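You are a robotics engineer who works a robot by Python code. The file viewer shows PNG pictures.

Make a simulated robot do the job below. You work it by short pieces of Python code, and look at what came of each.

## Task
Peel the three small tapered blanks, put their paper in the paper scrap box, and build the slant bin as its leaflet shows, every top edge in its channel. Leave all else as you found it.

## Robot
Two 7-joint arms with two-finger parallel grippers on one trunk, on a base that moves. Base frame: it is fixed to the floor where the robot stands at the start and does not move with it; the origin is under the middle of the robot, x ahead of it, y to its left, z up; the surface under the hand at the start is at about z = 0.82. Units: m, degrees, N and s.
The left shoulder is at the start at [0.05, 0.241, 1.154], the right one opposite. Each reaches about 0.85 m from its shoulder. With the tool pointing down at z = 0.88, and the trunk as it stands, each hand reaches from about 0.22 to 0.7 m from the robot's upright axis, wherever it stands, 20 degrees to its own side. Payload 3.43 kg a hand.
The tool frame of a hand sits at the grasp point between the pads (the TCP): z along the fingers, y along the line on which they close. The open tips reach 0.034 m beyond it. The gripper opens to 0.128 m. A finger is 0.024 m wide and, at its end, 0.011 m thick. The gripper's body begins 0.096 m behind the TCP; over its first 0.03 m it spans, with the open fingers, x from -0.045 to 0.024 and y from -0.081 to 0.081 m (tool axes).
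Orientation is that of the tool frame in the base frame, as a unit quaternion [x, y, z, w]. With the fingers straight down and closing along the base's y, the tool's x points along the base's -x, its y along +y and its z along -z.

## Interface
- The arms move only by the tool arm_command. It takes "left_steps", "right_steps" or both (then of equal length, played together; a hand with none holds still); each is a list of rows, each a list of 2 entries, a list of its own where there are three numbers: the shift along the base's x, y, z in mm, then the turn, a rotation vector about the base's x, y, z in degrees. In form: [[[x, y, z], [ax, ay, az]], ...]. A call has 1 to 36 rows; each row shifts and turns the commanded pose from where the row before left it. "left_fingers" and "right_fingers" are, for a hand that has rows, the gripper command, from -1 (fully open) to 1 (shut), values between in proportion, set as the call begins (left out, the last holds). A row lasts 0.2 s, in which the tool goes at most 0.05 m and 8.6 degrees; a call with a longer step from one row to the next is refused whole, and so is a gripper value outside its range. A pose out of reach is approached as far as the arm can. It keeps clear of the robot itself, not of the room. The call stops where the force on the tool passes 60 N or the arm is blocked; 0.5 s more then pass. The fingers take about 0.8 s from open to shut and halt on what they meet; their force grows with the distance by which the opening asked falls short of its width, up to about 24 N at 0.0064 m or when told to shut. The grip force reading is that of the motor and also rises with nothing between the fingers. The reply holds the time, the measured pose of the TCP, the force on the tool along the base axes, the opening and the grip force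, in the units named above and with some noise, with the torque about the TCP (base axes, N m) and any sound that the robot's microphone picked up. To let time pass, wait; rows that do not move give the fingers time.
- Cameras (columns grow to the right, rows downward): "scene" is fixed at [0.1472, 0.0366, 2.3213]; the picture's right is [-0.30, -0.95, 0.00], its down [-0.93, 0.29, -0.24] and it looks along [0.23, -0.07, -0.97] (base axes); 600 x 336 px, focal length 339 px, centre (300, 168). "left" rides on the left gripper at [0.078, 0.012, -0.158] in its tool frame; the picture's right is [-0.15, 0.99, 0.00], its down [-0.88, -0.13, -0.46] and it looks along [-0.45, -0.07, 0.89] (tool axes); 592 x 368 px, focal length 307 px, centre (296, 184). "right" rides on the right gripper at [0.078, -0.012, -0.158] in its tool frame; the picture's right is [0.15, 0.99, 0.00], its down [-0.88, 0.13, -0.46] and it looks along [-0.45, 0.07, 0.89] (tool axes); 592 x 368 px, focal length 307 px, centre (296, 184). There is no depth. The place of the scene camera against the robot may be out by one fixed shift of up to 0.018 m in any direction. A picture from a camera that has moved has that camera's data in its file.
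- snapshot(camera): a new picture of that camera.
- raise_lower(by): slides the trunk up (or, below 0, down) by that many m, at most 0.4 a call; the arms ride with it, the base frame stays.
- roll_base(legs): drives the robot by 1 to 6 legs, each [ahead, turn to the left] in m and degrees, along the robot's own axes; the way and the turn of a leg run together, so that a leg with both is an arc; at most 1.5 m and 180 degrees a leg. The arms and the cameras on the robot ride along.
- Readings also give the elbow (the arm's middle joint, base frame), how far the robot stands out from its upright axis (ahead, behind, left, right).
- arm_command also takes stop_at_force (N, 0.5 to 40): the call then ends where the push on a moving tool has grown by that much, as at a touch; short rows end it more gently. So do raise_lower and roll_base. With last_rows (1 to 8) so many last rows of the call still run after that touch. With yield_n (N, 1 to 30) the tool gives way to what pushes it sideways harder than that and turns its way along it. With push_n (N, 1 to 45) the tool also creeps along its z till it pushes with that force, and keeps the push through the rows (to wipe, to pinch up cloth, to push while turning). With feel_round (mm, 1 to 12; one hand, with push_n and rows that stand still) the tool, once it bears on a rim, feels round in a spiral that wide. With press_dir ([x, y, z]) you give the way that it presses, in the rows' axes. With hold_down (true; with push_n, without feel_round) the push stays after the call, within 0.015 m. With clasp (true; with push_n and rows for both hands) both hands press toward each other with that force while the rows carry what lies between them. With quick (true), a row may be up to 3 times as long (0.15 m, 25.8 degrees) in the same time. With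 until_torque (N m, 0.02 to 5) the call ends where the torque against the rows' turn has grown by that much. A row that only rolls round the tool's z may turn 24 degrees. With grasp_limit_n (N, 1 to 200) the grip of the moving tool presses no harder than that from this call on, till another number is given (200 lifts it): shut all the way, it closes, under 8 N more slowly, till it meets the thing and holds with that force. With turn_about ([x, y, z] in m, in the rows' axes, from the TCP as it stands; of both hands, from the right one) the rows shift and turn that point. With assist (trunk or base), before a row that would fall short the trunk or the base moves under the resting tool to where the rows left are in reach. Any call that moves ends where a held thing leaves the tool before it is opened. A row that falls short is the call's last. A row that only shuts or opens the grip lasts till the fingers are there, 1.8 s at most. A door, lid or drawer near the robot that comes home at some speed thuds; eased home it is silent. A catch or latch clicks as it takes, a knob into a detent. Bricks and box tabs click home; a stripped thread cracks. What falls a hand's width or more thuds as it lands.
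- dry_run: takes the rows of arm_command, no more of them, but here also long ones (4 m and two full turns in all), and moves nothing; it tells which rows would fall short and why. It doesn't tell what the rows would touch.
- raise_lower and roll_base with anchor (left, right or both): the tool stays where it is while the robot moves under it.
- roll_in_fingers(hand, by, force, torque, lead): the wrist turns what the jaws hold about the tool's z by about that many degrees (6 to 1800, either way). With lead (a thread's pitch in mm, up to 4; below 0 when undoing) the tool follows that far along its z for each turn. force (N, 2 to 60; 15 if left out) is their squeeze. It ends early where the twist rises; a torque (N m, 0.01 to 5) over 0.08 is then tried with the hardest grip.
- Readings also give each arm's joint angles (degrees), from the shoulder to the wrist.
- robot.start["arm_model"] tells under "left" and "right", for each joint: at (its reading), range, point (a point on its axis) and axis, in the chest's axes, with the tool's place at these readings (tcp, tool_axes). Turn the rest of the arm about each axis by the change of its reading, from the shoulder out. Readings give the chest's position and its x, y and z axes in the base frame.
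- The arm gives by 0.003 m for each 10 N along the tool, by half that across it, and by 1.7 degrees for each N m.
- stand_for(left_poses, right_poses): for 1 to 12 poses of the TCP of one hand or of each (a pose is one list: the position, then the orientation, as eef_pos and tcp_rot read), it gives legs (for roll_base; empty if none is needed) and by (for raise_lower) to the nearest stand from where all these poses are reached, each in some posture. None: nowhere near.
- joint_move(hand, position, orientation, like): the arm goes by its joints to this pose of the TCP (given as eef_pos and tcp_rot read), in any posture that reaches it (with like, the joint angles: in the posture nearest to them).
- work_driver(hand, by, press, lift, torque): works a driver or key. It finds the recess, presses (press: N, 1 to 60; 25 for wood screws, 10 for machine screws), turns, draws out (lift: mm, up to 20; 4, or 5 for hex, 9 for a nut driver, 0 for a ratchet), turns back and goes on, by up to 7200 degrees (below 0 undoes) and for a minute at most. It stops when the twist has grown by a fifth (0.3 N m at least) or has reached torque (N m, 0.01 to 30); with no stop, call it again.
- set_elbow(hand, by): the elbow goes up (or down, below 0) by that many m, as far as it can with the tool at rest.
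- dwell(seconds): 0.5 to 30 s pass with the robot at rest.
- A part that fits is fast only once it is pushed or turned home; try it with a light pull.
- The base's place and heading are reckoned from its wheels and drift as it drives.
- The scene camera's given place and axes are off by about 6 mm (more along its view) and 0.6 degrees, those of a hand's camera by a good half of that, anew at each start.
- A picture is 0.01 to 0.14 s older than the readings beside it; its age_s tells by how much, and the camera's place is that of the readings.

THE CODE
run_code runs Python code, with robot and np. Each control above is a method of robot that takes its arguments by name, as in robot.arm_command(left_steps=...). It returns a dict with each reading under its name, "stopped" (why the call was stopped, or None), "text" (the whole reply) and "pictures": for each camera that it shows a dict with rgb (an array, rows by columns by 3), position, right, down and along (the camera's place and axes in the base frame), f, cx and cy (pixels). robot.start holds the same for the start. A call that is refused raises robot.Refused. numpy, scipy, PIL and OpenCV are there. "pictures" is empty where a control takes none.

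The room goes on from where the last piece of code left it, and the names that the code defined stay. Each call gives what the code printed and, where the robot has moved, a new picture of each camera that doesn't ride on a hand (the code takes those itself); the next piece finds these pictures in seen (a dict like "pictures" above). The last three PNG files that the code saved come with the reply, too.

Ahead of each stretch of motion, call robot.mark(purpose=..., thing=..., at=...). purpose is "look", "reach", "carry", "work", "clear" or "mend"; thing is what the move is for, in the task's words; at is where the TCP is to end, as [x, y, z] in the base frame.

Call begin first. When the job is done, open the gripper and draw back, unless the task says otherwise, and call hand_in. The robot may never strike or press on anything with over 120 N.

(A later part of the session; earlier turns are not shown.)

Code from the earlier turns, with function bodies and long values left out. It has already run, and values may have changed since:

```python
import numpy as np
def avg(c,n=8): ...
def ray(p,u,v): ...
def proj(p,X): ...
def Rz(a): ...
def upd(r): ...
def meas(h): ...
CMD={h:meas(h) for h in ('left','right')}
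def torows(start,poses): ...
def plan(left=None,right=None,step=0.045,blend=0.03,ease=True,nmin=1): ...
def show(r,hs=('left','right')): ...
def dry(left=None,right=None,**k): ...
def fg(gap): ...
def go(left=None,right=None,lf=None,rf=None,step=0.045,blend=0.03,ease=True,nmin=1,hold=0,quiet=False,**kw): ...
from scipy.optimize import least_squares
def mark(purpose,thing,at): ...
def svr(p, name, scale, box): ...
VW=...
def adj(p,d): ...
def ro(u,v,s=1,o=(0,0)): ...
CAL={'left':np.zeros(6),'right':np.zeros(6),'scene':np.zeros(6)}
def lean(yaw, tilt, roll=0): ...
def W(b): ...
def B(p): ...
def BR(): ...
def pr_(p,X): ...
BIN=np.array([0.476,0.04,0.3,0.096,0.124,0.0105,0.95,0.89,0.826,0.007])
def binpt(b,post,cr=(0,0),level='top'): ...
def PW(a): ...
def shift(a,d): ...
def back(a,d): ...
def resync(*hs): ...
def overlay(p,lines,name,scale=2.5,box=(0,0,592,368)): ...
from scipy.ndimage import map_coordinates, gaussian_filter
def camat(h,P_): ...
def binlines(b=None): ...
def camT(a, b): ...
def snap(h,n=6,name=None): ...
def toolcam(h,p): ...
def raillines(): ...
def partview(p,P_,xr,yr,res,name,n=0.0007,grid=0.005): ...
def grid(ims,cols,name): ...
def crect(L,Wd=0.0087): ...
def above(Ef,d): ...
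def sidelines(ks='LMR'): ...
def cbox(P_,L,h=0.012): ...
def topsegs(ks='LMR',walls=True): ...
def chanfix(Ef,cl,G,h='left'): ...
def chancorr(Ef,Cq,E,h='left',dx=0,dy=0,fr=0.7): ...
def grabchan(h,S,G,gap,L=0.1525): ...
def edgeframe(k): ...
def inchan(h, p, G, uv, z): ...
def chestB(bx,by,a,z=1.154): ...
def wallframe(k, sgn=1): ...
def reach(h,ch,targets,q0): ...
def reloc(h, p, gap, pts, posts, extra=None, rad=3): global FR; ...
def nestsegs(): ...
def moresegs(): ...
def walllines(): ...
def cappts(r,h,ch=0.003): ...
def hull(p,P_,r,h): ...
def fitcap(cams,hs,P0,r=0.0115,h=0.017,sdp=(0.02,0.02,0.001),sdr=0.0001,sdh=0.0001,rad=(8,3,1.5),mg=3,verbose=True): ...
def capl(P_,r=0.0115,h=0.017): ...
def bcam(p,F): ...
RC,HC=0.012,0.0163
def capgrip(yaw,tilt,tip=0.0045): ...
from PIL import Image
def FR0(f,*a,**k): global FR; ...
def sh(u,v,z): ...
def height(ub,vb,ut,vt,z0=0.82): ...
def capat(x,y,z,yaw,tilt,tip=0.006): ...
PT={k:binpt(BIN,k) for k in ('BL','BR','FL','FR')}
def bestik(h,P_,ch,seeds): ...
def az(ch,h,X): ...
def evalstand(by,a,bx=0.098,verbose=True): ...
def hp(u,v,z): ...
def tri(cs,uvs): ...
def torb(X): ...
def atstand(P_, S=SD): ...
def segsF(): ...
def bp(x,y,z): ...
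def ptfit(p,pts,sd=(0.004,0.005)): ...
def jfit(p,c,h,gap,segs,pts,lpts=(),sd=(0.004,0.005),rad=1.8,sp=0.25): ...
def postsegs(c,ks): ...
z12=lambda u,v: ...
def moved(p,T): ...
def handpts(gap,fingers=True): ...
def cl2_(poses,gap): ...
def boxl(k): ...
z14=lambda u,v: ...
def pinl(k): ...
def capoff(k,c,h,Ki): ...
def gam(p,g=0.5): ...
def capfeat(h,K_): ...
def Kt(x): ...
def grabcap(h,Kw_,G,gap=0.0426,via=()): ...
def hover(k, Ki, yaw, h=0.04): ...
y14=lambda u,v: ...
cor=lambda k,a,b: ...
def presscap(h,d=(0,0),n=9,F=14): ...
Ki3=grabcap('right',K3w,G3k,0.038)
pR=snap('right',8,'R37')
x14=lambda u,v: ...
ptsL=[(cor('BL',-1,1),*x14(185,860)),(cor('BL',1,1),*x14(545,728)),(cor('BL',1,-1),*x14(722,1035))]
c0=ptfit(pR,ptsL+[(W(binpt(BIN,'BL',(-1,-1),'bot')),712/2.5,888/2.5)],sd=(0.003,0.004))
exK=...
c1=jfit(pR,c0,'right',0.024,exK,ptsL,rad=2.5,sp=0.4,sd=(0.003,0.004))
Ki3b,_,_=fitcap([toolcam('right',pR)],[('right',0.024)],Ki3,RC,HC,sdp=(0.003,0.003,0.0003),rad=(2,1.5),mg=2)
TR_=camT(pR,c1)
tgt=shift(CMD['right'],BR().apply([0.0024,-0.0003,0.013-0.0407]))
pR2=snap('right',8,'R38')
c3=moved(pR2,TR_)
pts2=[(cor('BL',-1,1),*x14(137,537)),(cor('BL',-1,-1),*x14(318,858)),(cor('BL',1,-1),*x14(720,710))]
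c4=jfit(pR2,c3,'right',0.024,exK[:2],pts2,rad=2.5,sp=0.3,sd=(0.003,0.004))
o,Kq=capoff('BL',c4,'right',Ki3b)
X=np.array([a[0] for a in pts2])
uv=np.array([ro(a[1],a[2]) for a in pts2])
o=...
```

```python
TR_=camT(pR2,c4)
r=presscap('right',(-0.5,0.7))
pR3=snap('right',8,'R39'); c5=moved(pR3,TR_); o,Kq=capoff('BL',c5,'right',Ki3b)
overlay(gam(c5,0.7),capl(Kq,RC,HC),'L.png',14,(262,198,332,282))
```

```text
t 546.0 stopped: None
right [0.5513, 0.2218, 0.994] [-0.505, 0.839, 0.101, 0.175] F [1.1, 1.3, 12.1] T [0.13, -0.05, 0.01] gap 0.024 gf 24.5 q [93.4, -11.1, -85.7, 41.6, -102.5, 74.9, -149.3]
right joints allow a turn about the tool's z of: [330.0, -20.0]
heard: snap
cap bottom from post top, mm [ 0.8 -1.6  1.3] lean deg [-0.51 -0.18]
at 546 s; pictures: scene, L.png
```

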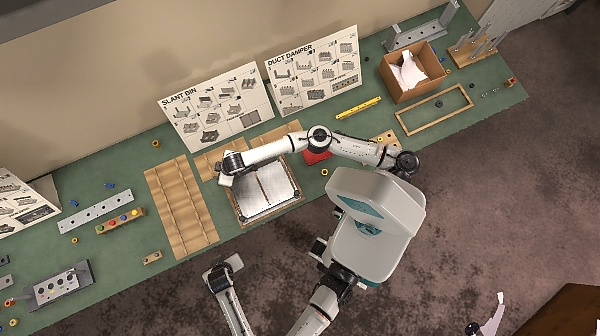

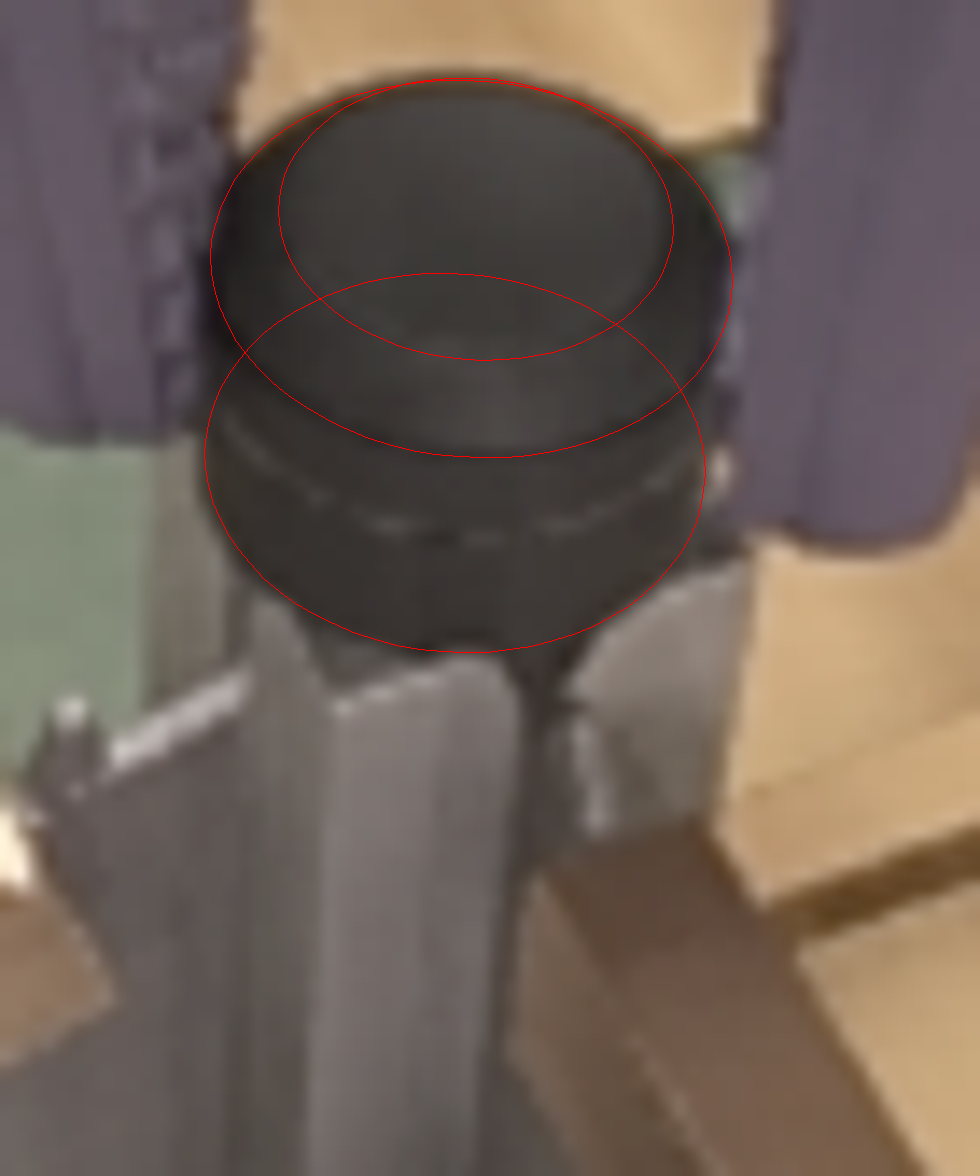

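```python
mark('clear','cap',meas('right')[0]+[0,0,0.04])
r=upd(robot.arm_command(right_steps=[[[0,0,7.0],[0,0,0]]],right_fingers=fg(0.042))); show(r,['right']); resync('right')
for P_ in [((0.44,-0.19,1.11),68,26),((0.43,-0.16,1.12),68,24),((0.45,-0.14,1.13),65,22)]:
    e=PW((np.array(P_[0]),lean(P_[1],P_[2]))); w=[shift(back(CMD['right'],0.02),[0,0,0.035]),e]
    dry(right=w); print(cl2_(plan(None,w)[0]['right'],0.128)); c=camat('right',e); print((pr_(c,W(np.array([PT[k]+[0,0,0.016] for k in PT])))*2.5).round(0).tolist())
```

```text
t 546.9 stopped: None
right [0.5503, 0.221, 0.9931] [-0.506, 0.84, 0.1, 0.168] F [-0.6, -0.1, -0.4] T [0.02, 0.03, 0.0] gap 0.0416 gf 0.0 q [94.5, -11.5, -85.3, 40.5, -101.2, 76.1, -150.3]
right joints allow a turn about the tool's z of: [330.0, -20.0]
right cmd-meas mm [1.  0.8 0.9] deg [ 0.53 -0.62 -0.1 ]
11 every row is in reach
{'sideL': 0.033}
[[781.0, 319.0], [929.0, 555.0], [519.0, 408.0], [531.0, 698.0]]
11 every row is in reach
{'sideL': 0.032}
[[807.0, 331.0], [974.0, 599.0], [539.0, 425.0], [564.0, 747.0]]
10 every row is in reach
{'sideL': 0.033}
[[765.0, 339.0], [938.0, 630.0], [490.0, 446.0], [522.0, 801.0]]
at 547 s; pictures: scene
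```

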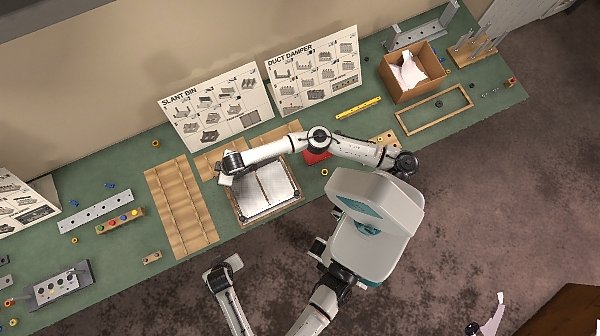

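```python
e=PW((np.array([0.44,-0.19,1.11]),lean(68,26))); w=[shift(back(CMD['right'],0.02),[0,0,0.035]),e]
Pz,n=plan(None,w); rows=torows(CMD['right'],Pz['right'])
mark('clear','slant bin',e[0])
r=upd(robot.arm_command(right_steps=rows,left_steps=[[[0,0,0],[0,0,0]]]*len(rows),right_fingers=-1,left_fingers=-1)); CMD['right']=Pz['right'][-1]; show(r)
pR=snap('right',12,'R40'); pL=snap('left',12,'L45'); sc2=adj(avg('scene',12),CAL['scene'])
svr(pR,'R.png',5,(150,95,450,345)); svr(pL,'L.png',4,(270,50,592,270))
Image.fromarray(sc2['rgb']).resize((1800,1008),Image.LANCZOS).save('S.png')
```

```text
t 549.5 stopped: None
left [0.2212, 0.293, 1.0397] [-0.099, 0.986, 0.009, 0.131] F [-0.2, -0.7, 0.5] T [0.02, 0.01, 0.03] gap 0.1277 gf 0.0 q [-27.4, 104.9, 40.7, 113.6, 106.2, -80.9, 5.7]
right [0.4613, -0.1293, 1.1105] [-0.59, 0.775, 0.136, 0.182] F [-0.1, 0.7, 0.0] T [-0.02, -0.02, 0.02] gap 0.128 gf 0.0 q [105.0, 48.9, -64.3, 134.6, -77.6, 92.9, -126.3]
left joints allow a turn about the tool's z of: [180.0, -190.0]
right joints allow a turn about the tool's z of: [300.0, -40.0]
at 549 s; pictures: scene, R.png, L.png, S.png
```

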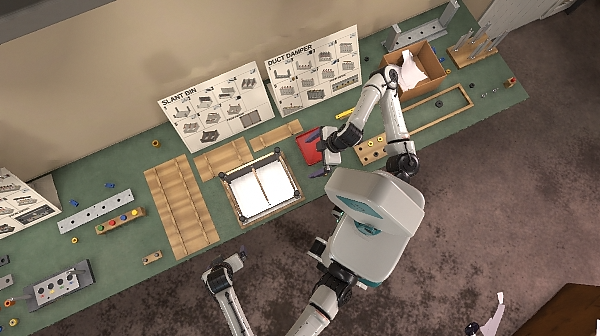

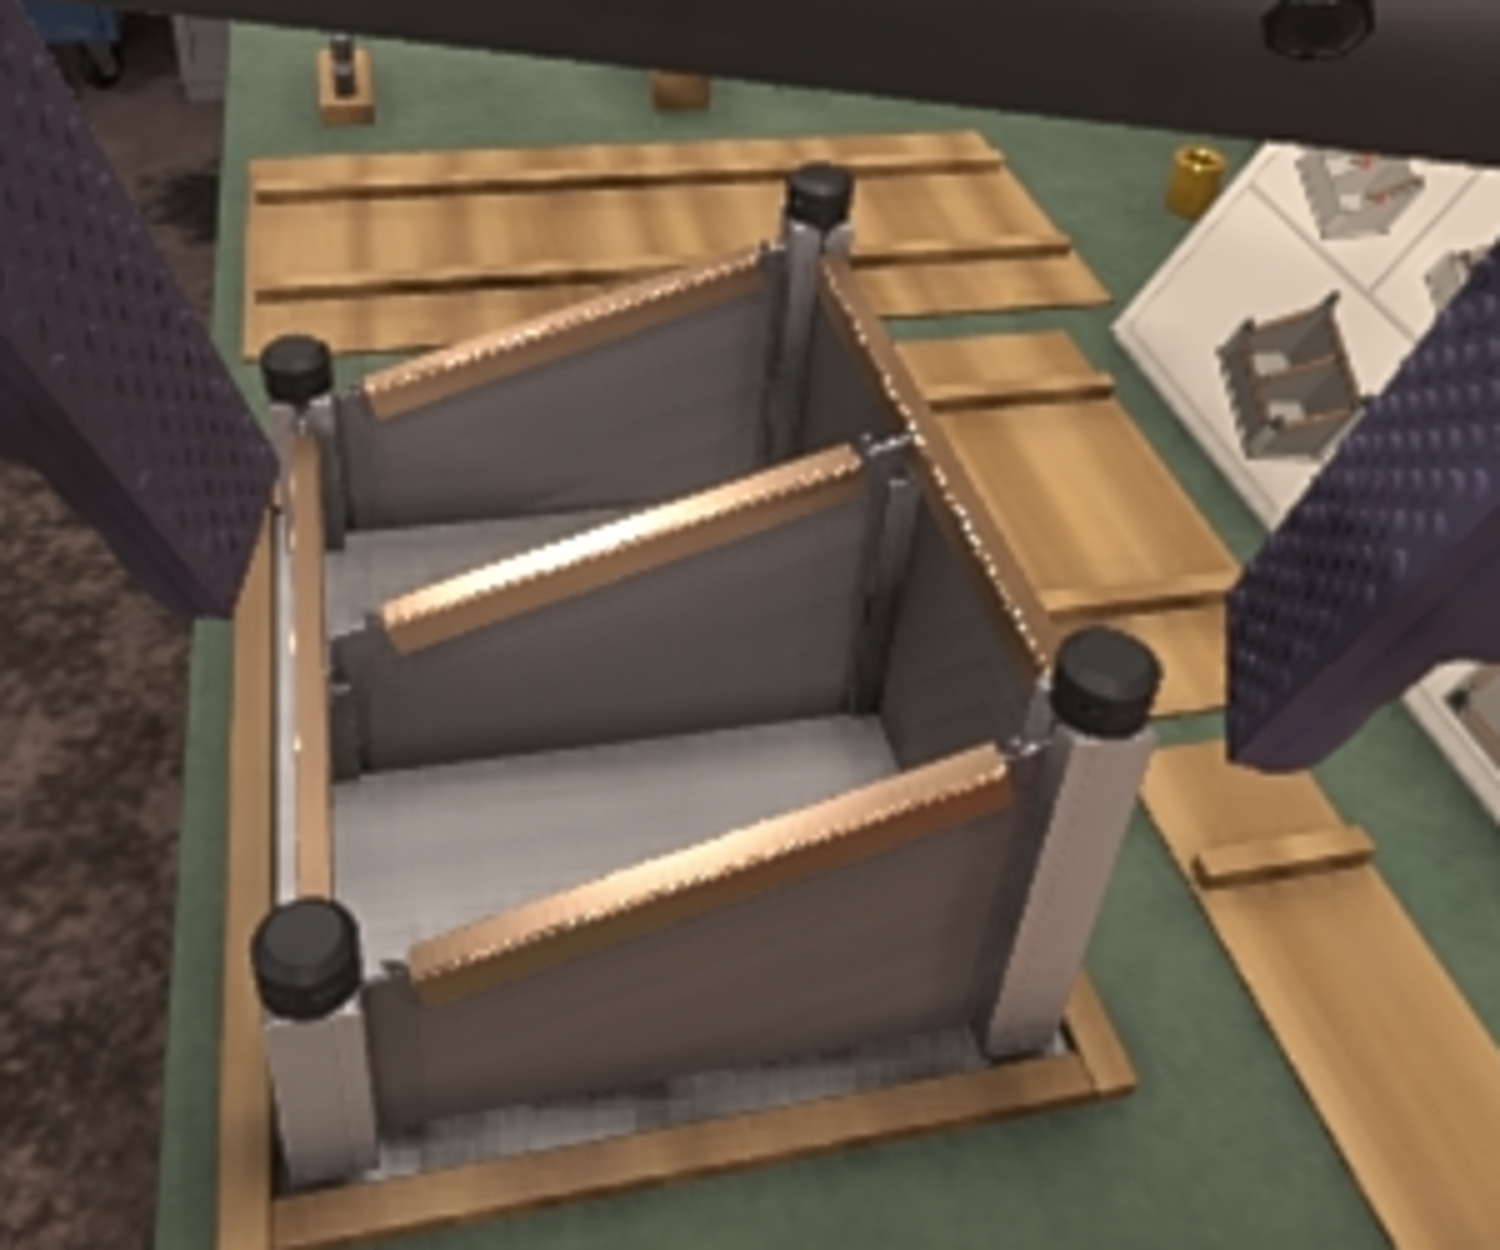

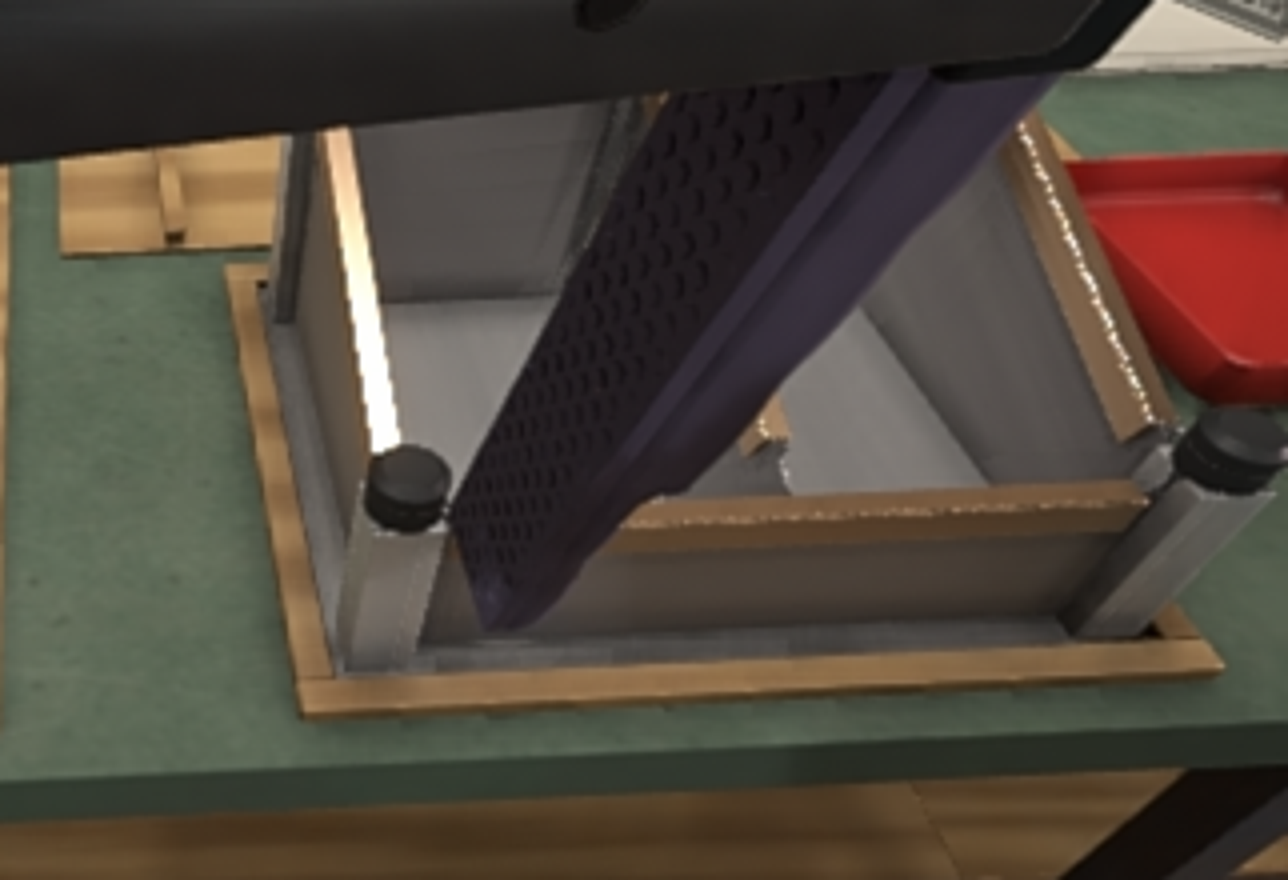

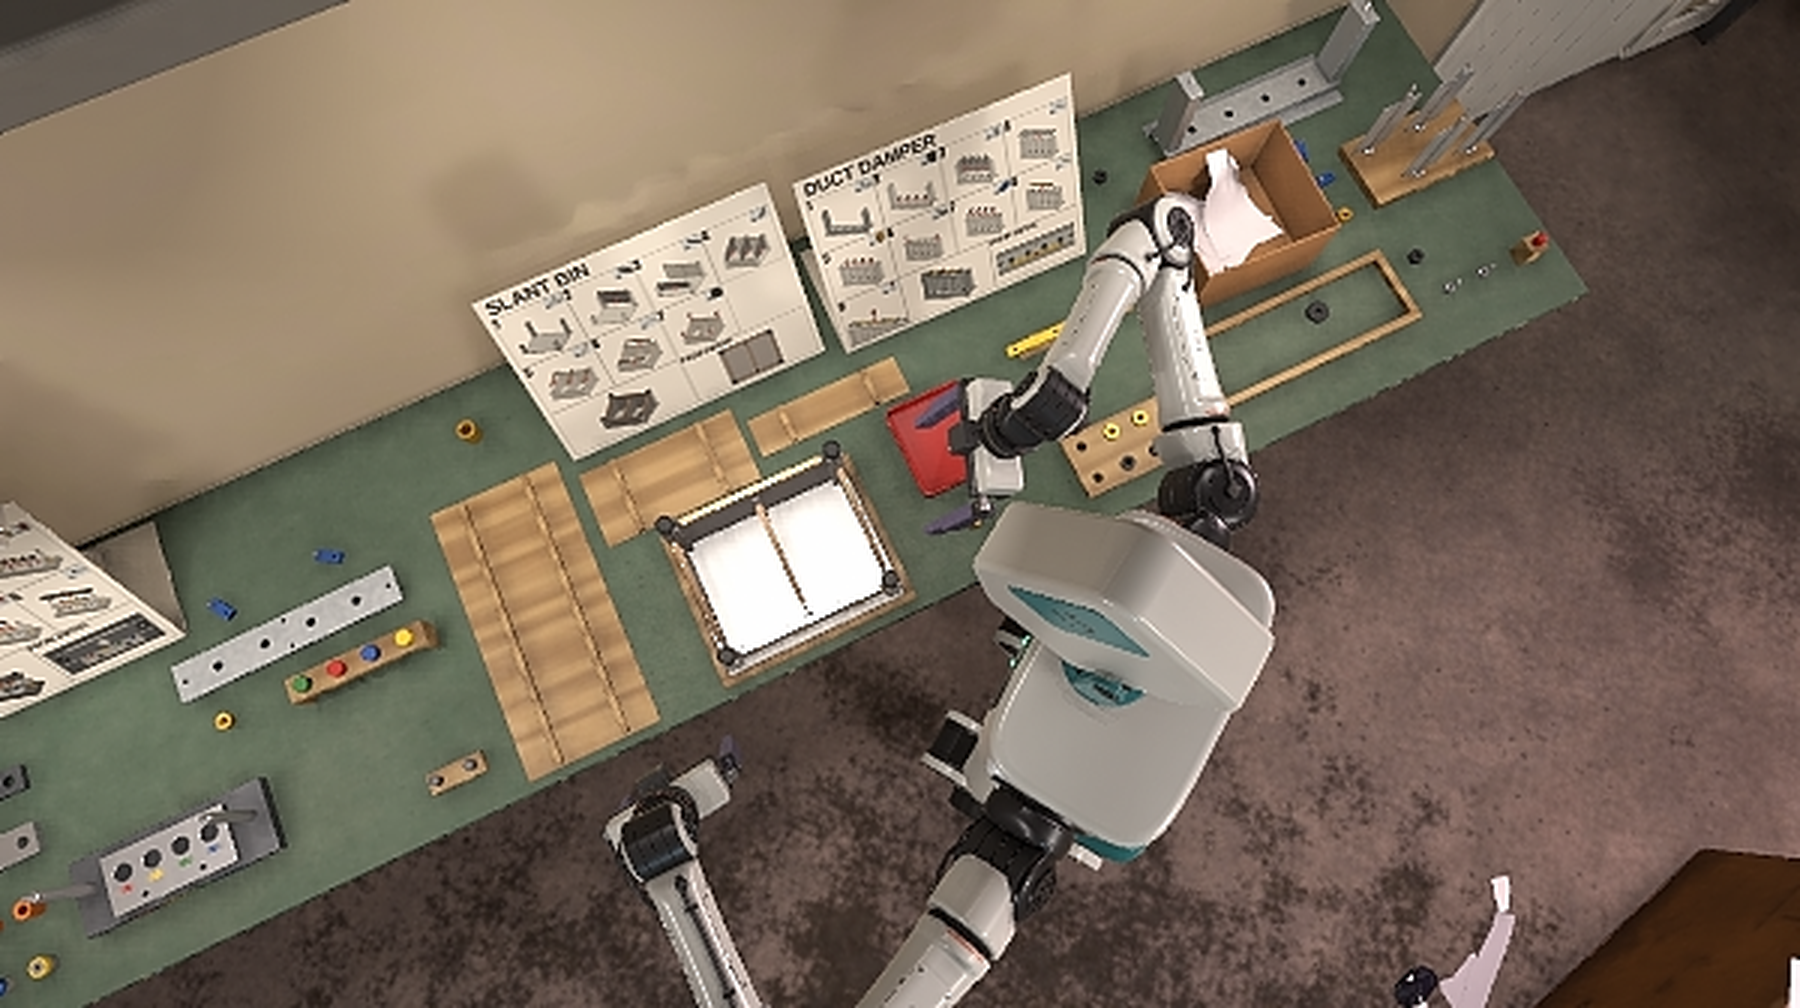

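```python
a=robot.start['pictures']['scene']['rgb'].astype(float); b=sc2['rgb'].astype(float)
b=b*(a.mean()/b.mean())
d=gaussian_filter(np.abs(a-b).max(2),0.7)
im=np.clip(a*0.45+np.stack([d*3,d*0,d*0],-1),0,255).astype(np.uint8)
Image.fromarray(im).resize((1800,1008),Image.BICUBIC).save('S.png')
p27=adj(VW['R27'][1],CAL['right'])
o=p27['position']; dr=ray(p27,*ro(1255,762,2.5))
for z in (0.90,0.92,0.94,0.96):
    print(z,B(o+dr*(z-o[2])/dr[2]).round(3),(B(sh(470,348,z))+[-0.028,-0.03,0]).round(3))
Image.fromarray(a.astype(np.uint8)).resize((1800,1008),Image.LANCZOS).save('L.png')
```

```text
0.9 [ 0.746 -0.87   0.9  ] [ 0.769 -0.858  0.9  ]
0.92 [ 0.747 -0.853  0.92 ] [ 0.759 -0.846  0.92 ]
0.94 [ 0.748 -0.837  0.94 ] [ 0.75  -0.834  0.94 ]
0.96 [ 0.749 -0.82   0.96 ] [ 0.741 -0.823  0.96 ]
at 549 s; pictures: S.png, L.png
```

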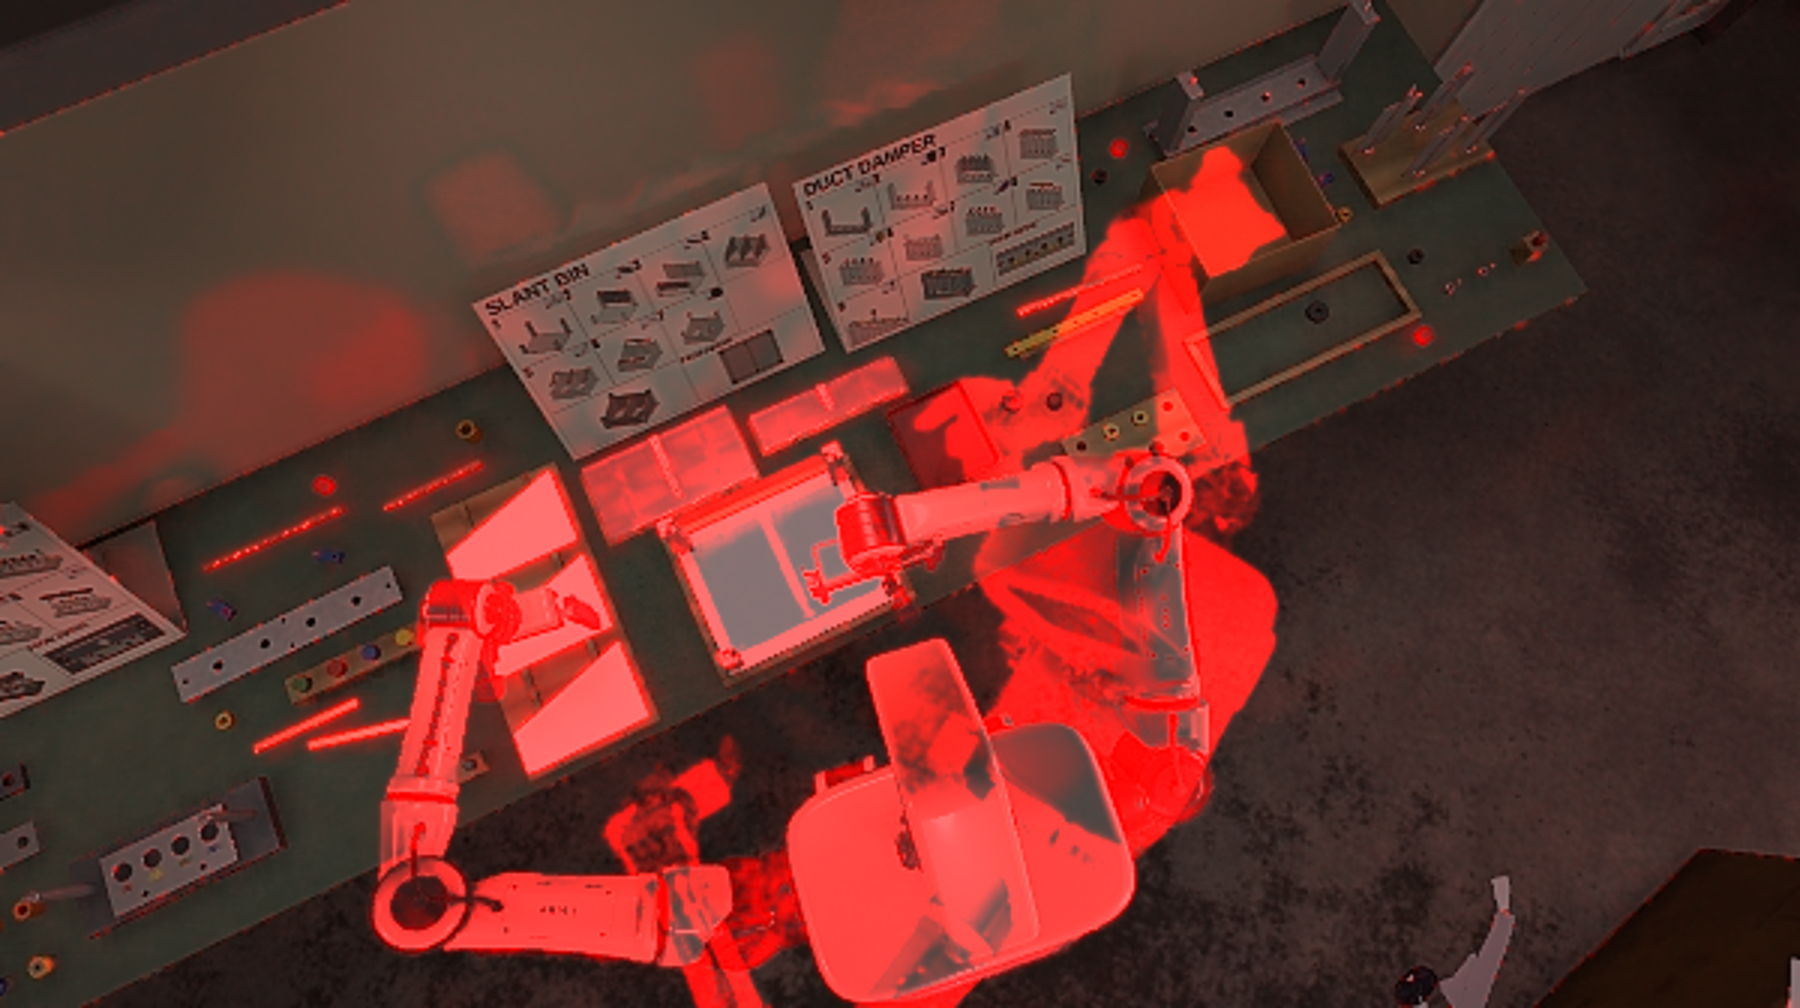

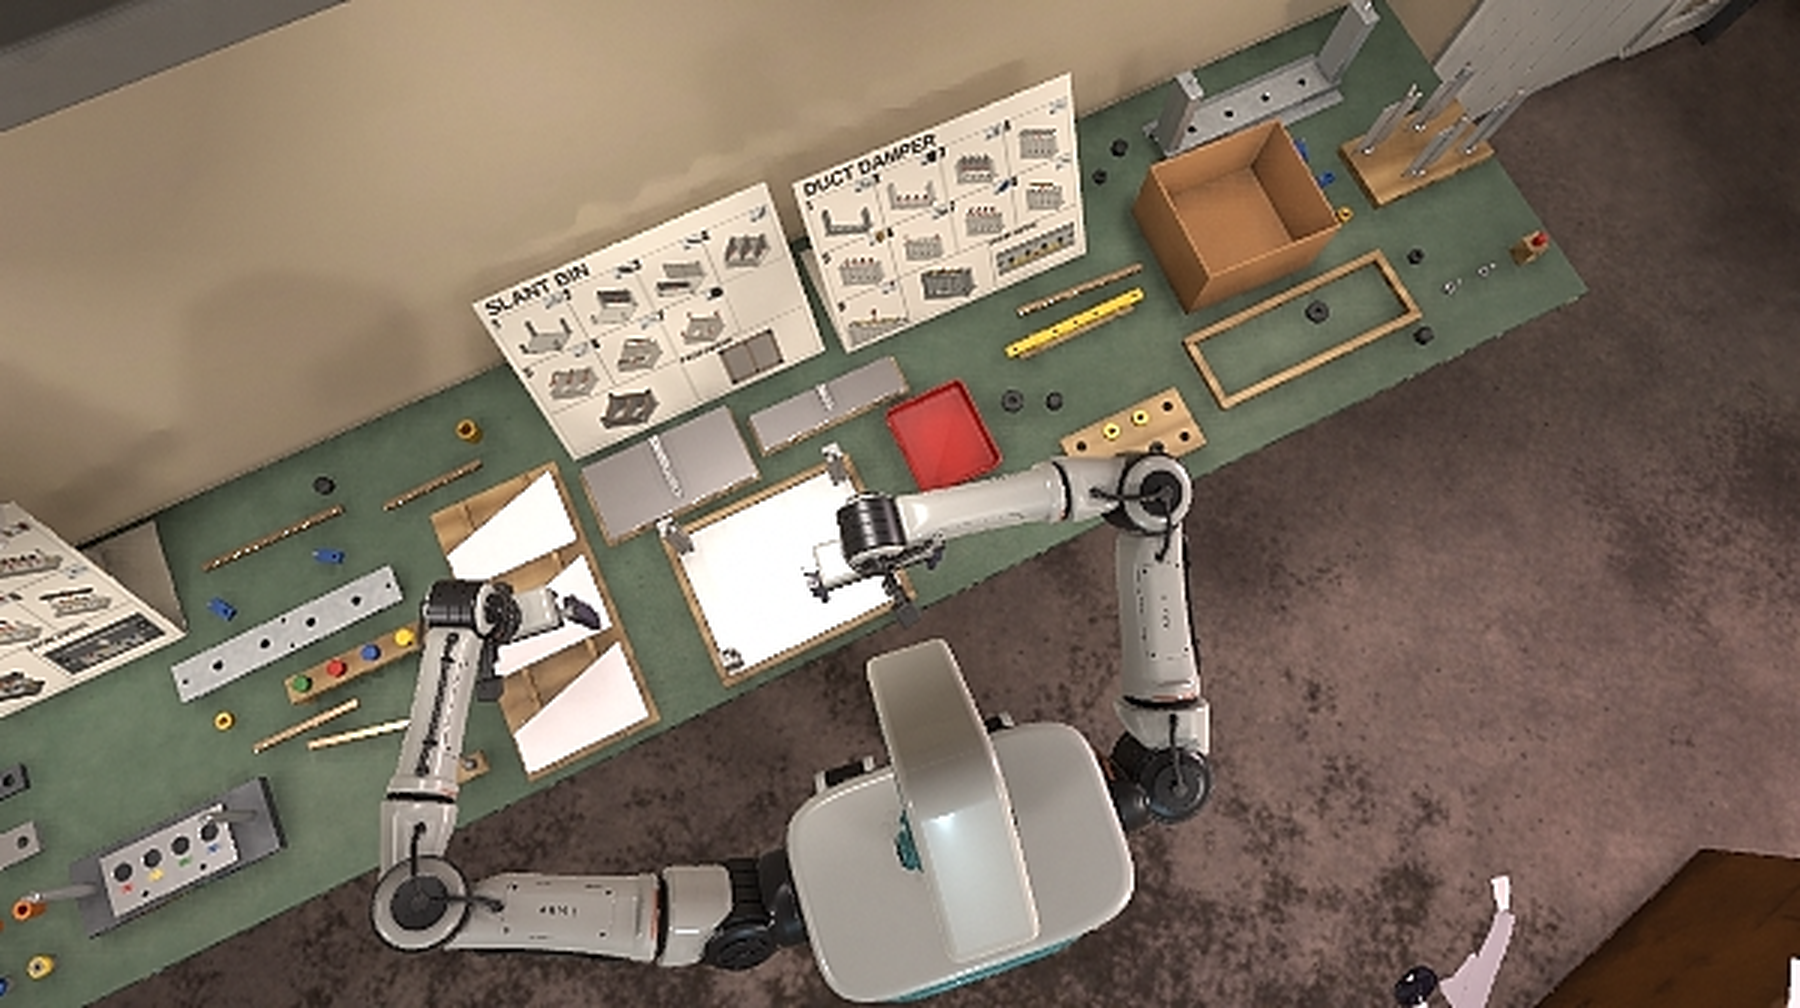

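Request:
hand_in()

```text
Handed in.
```

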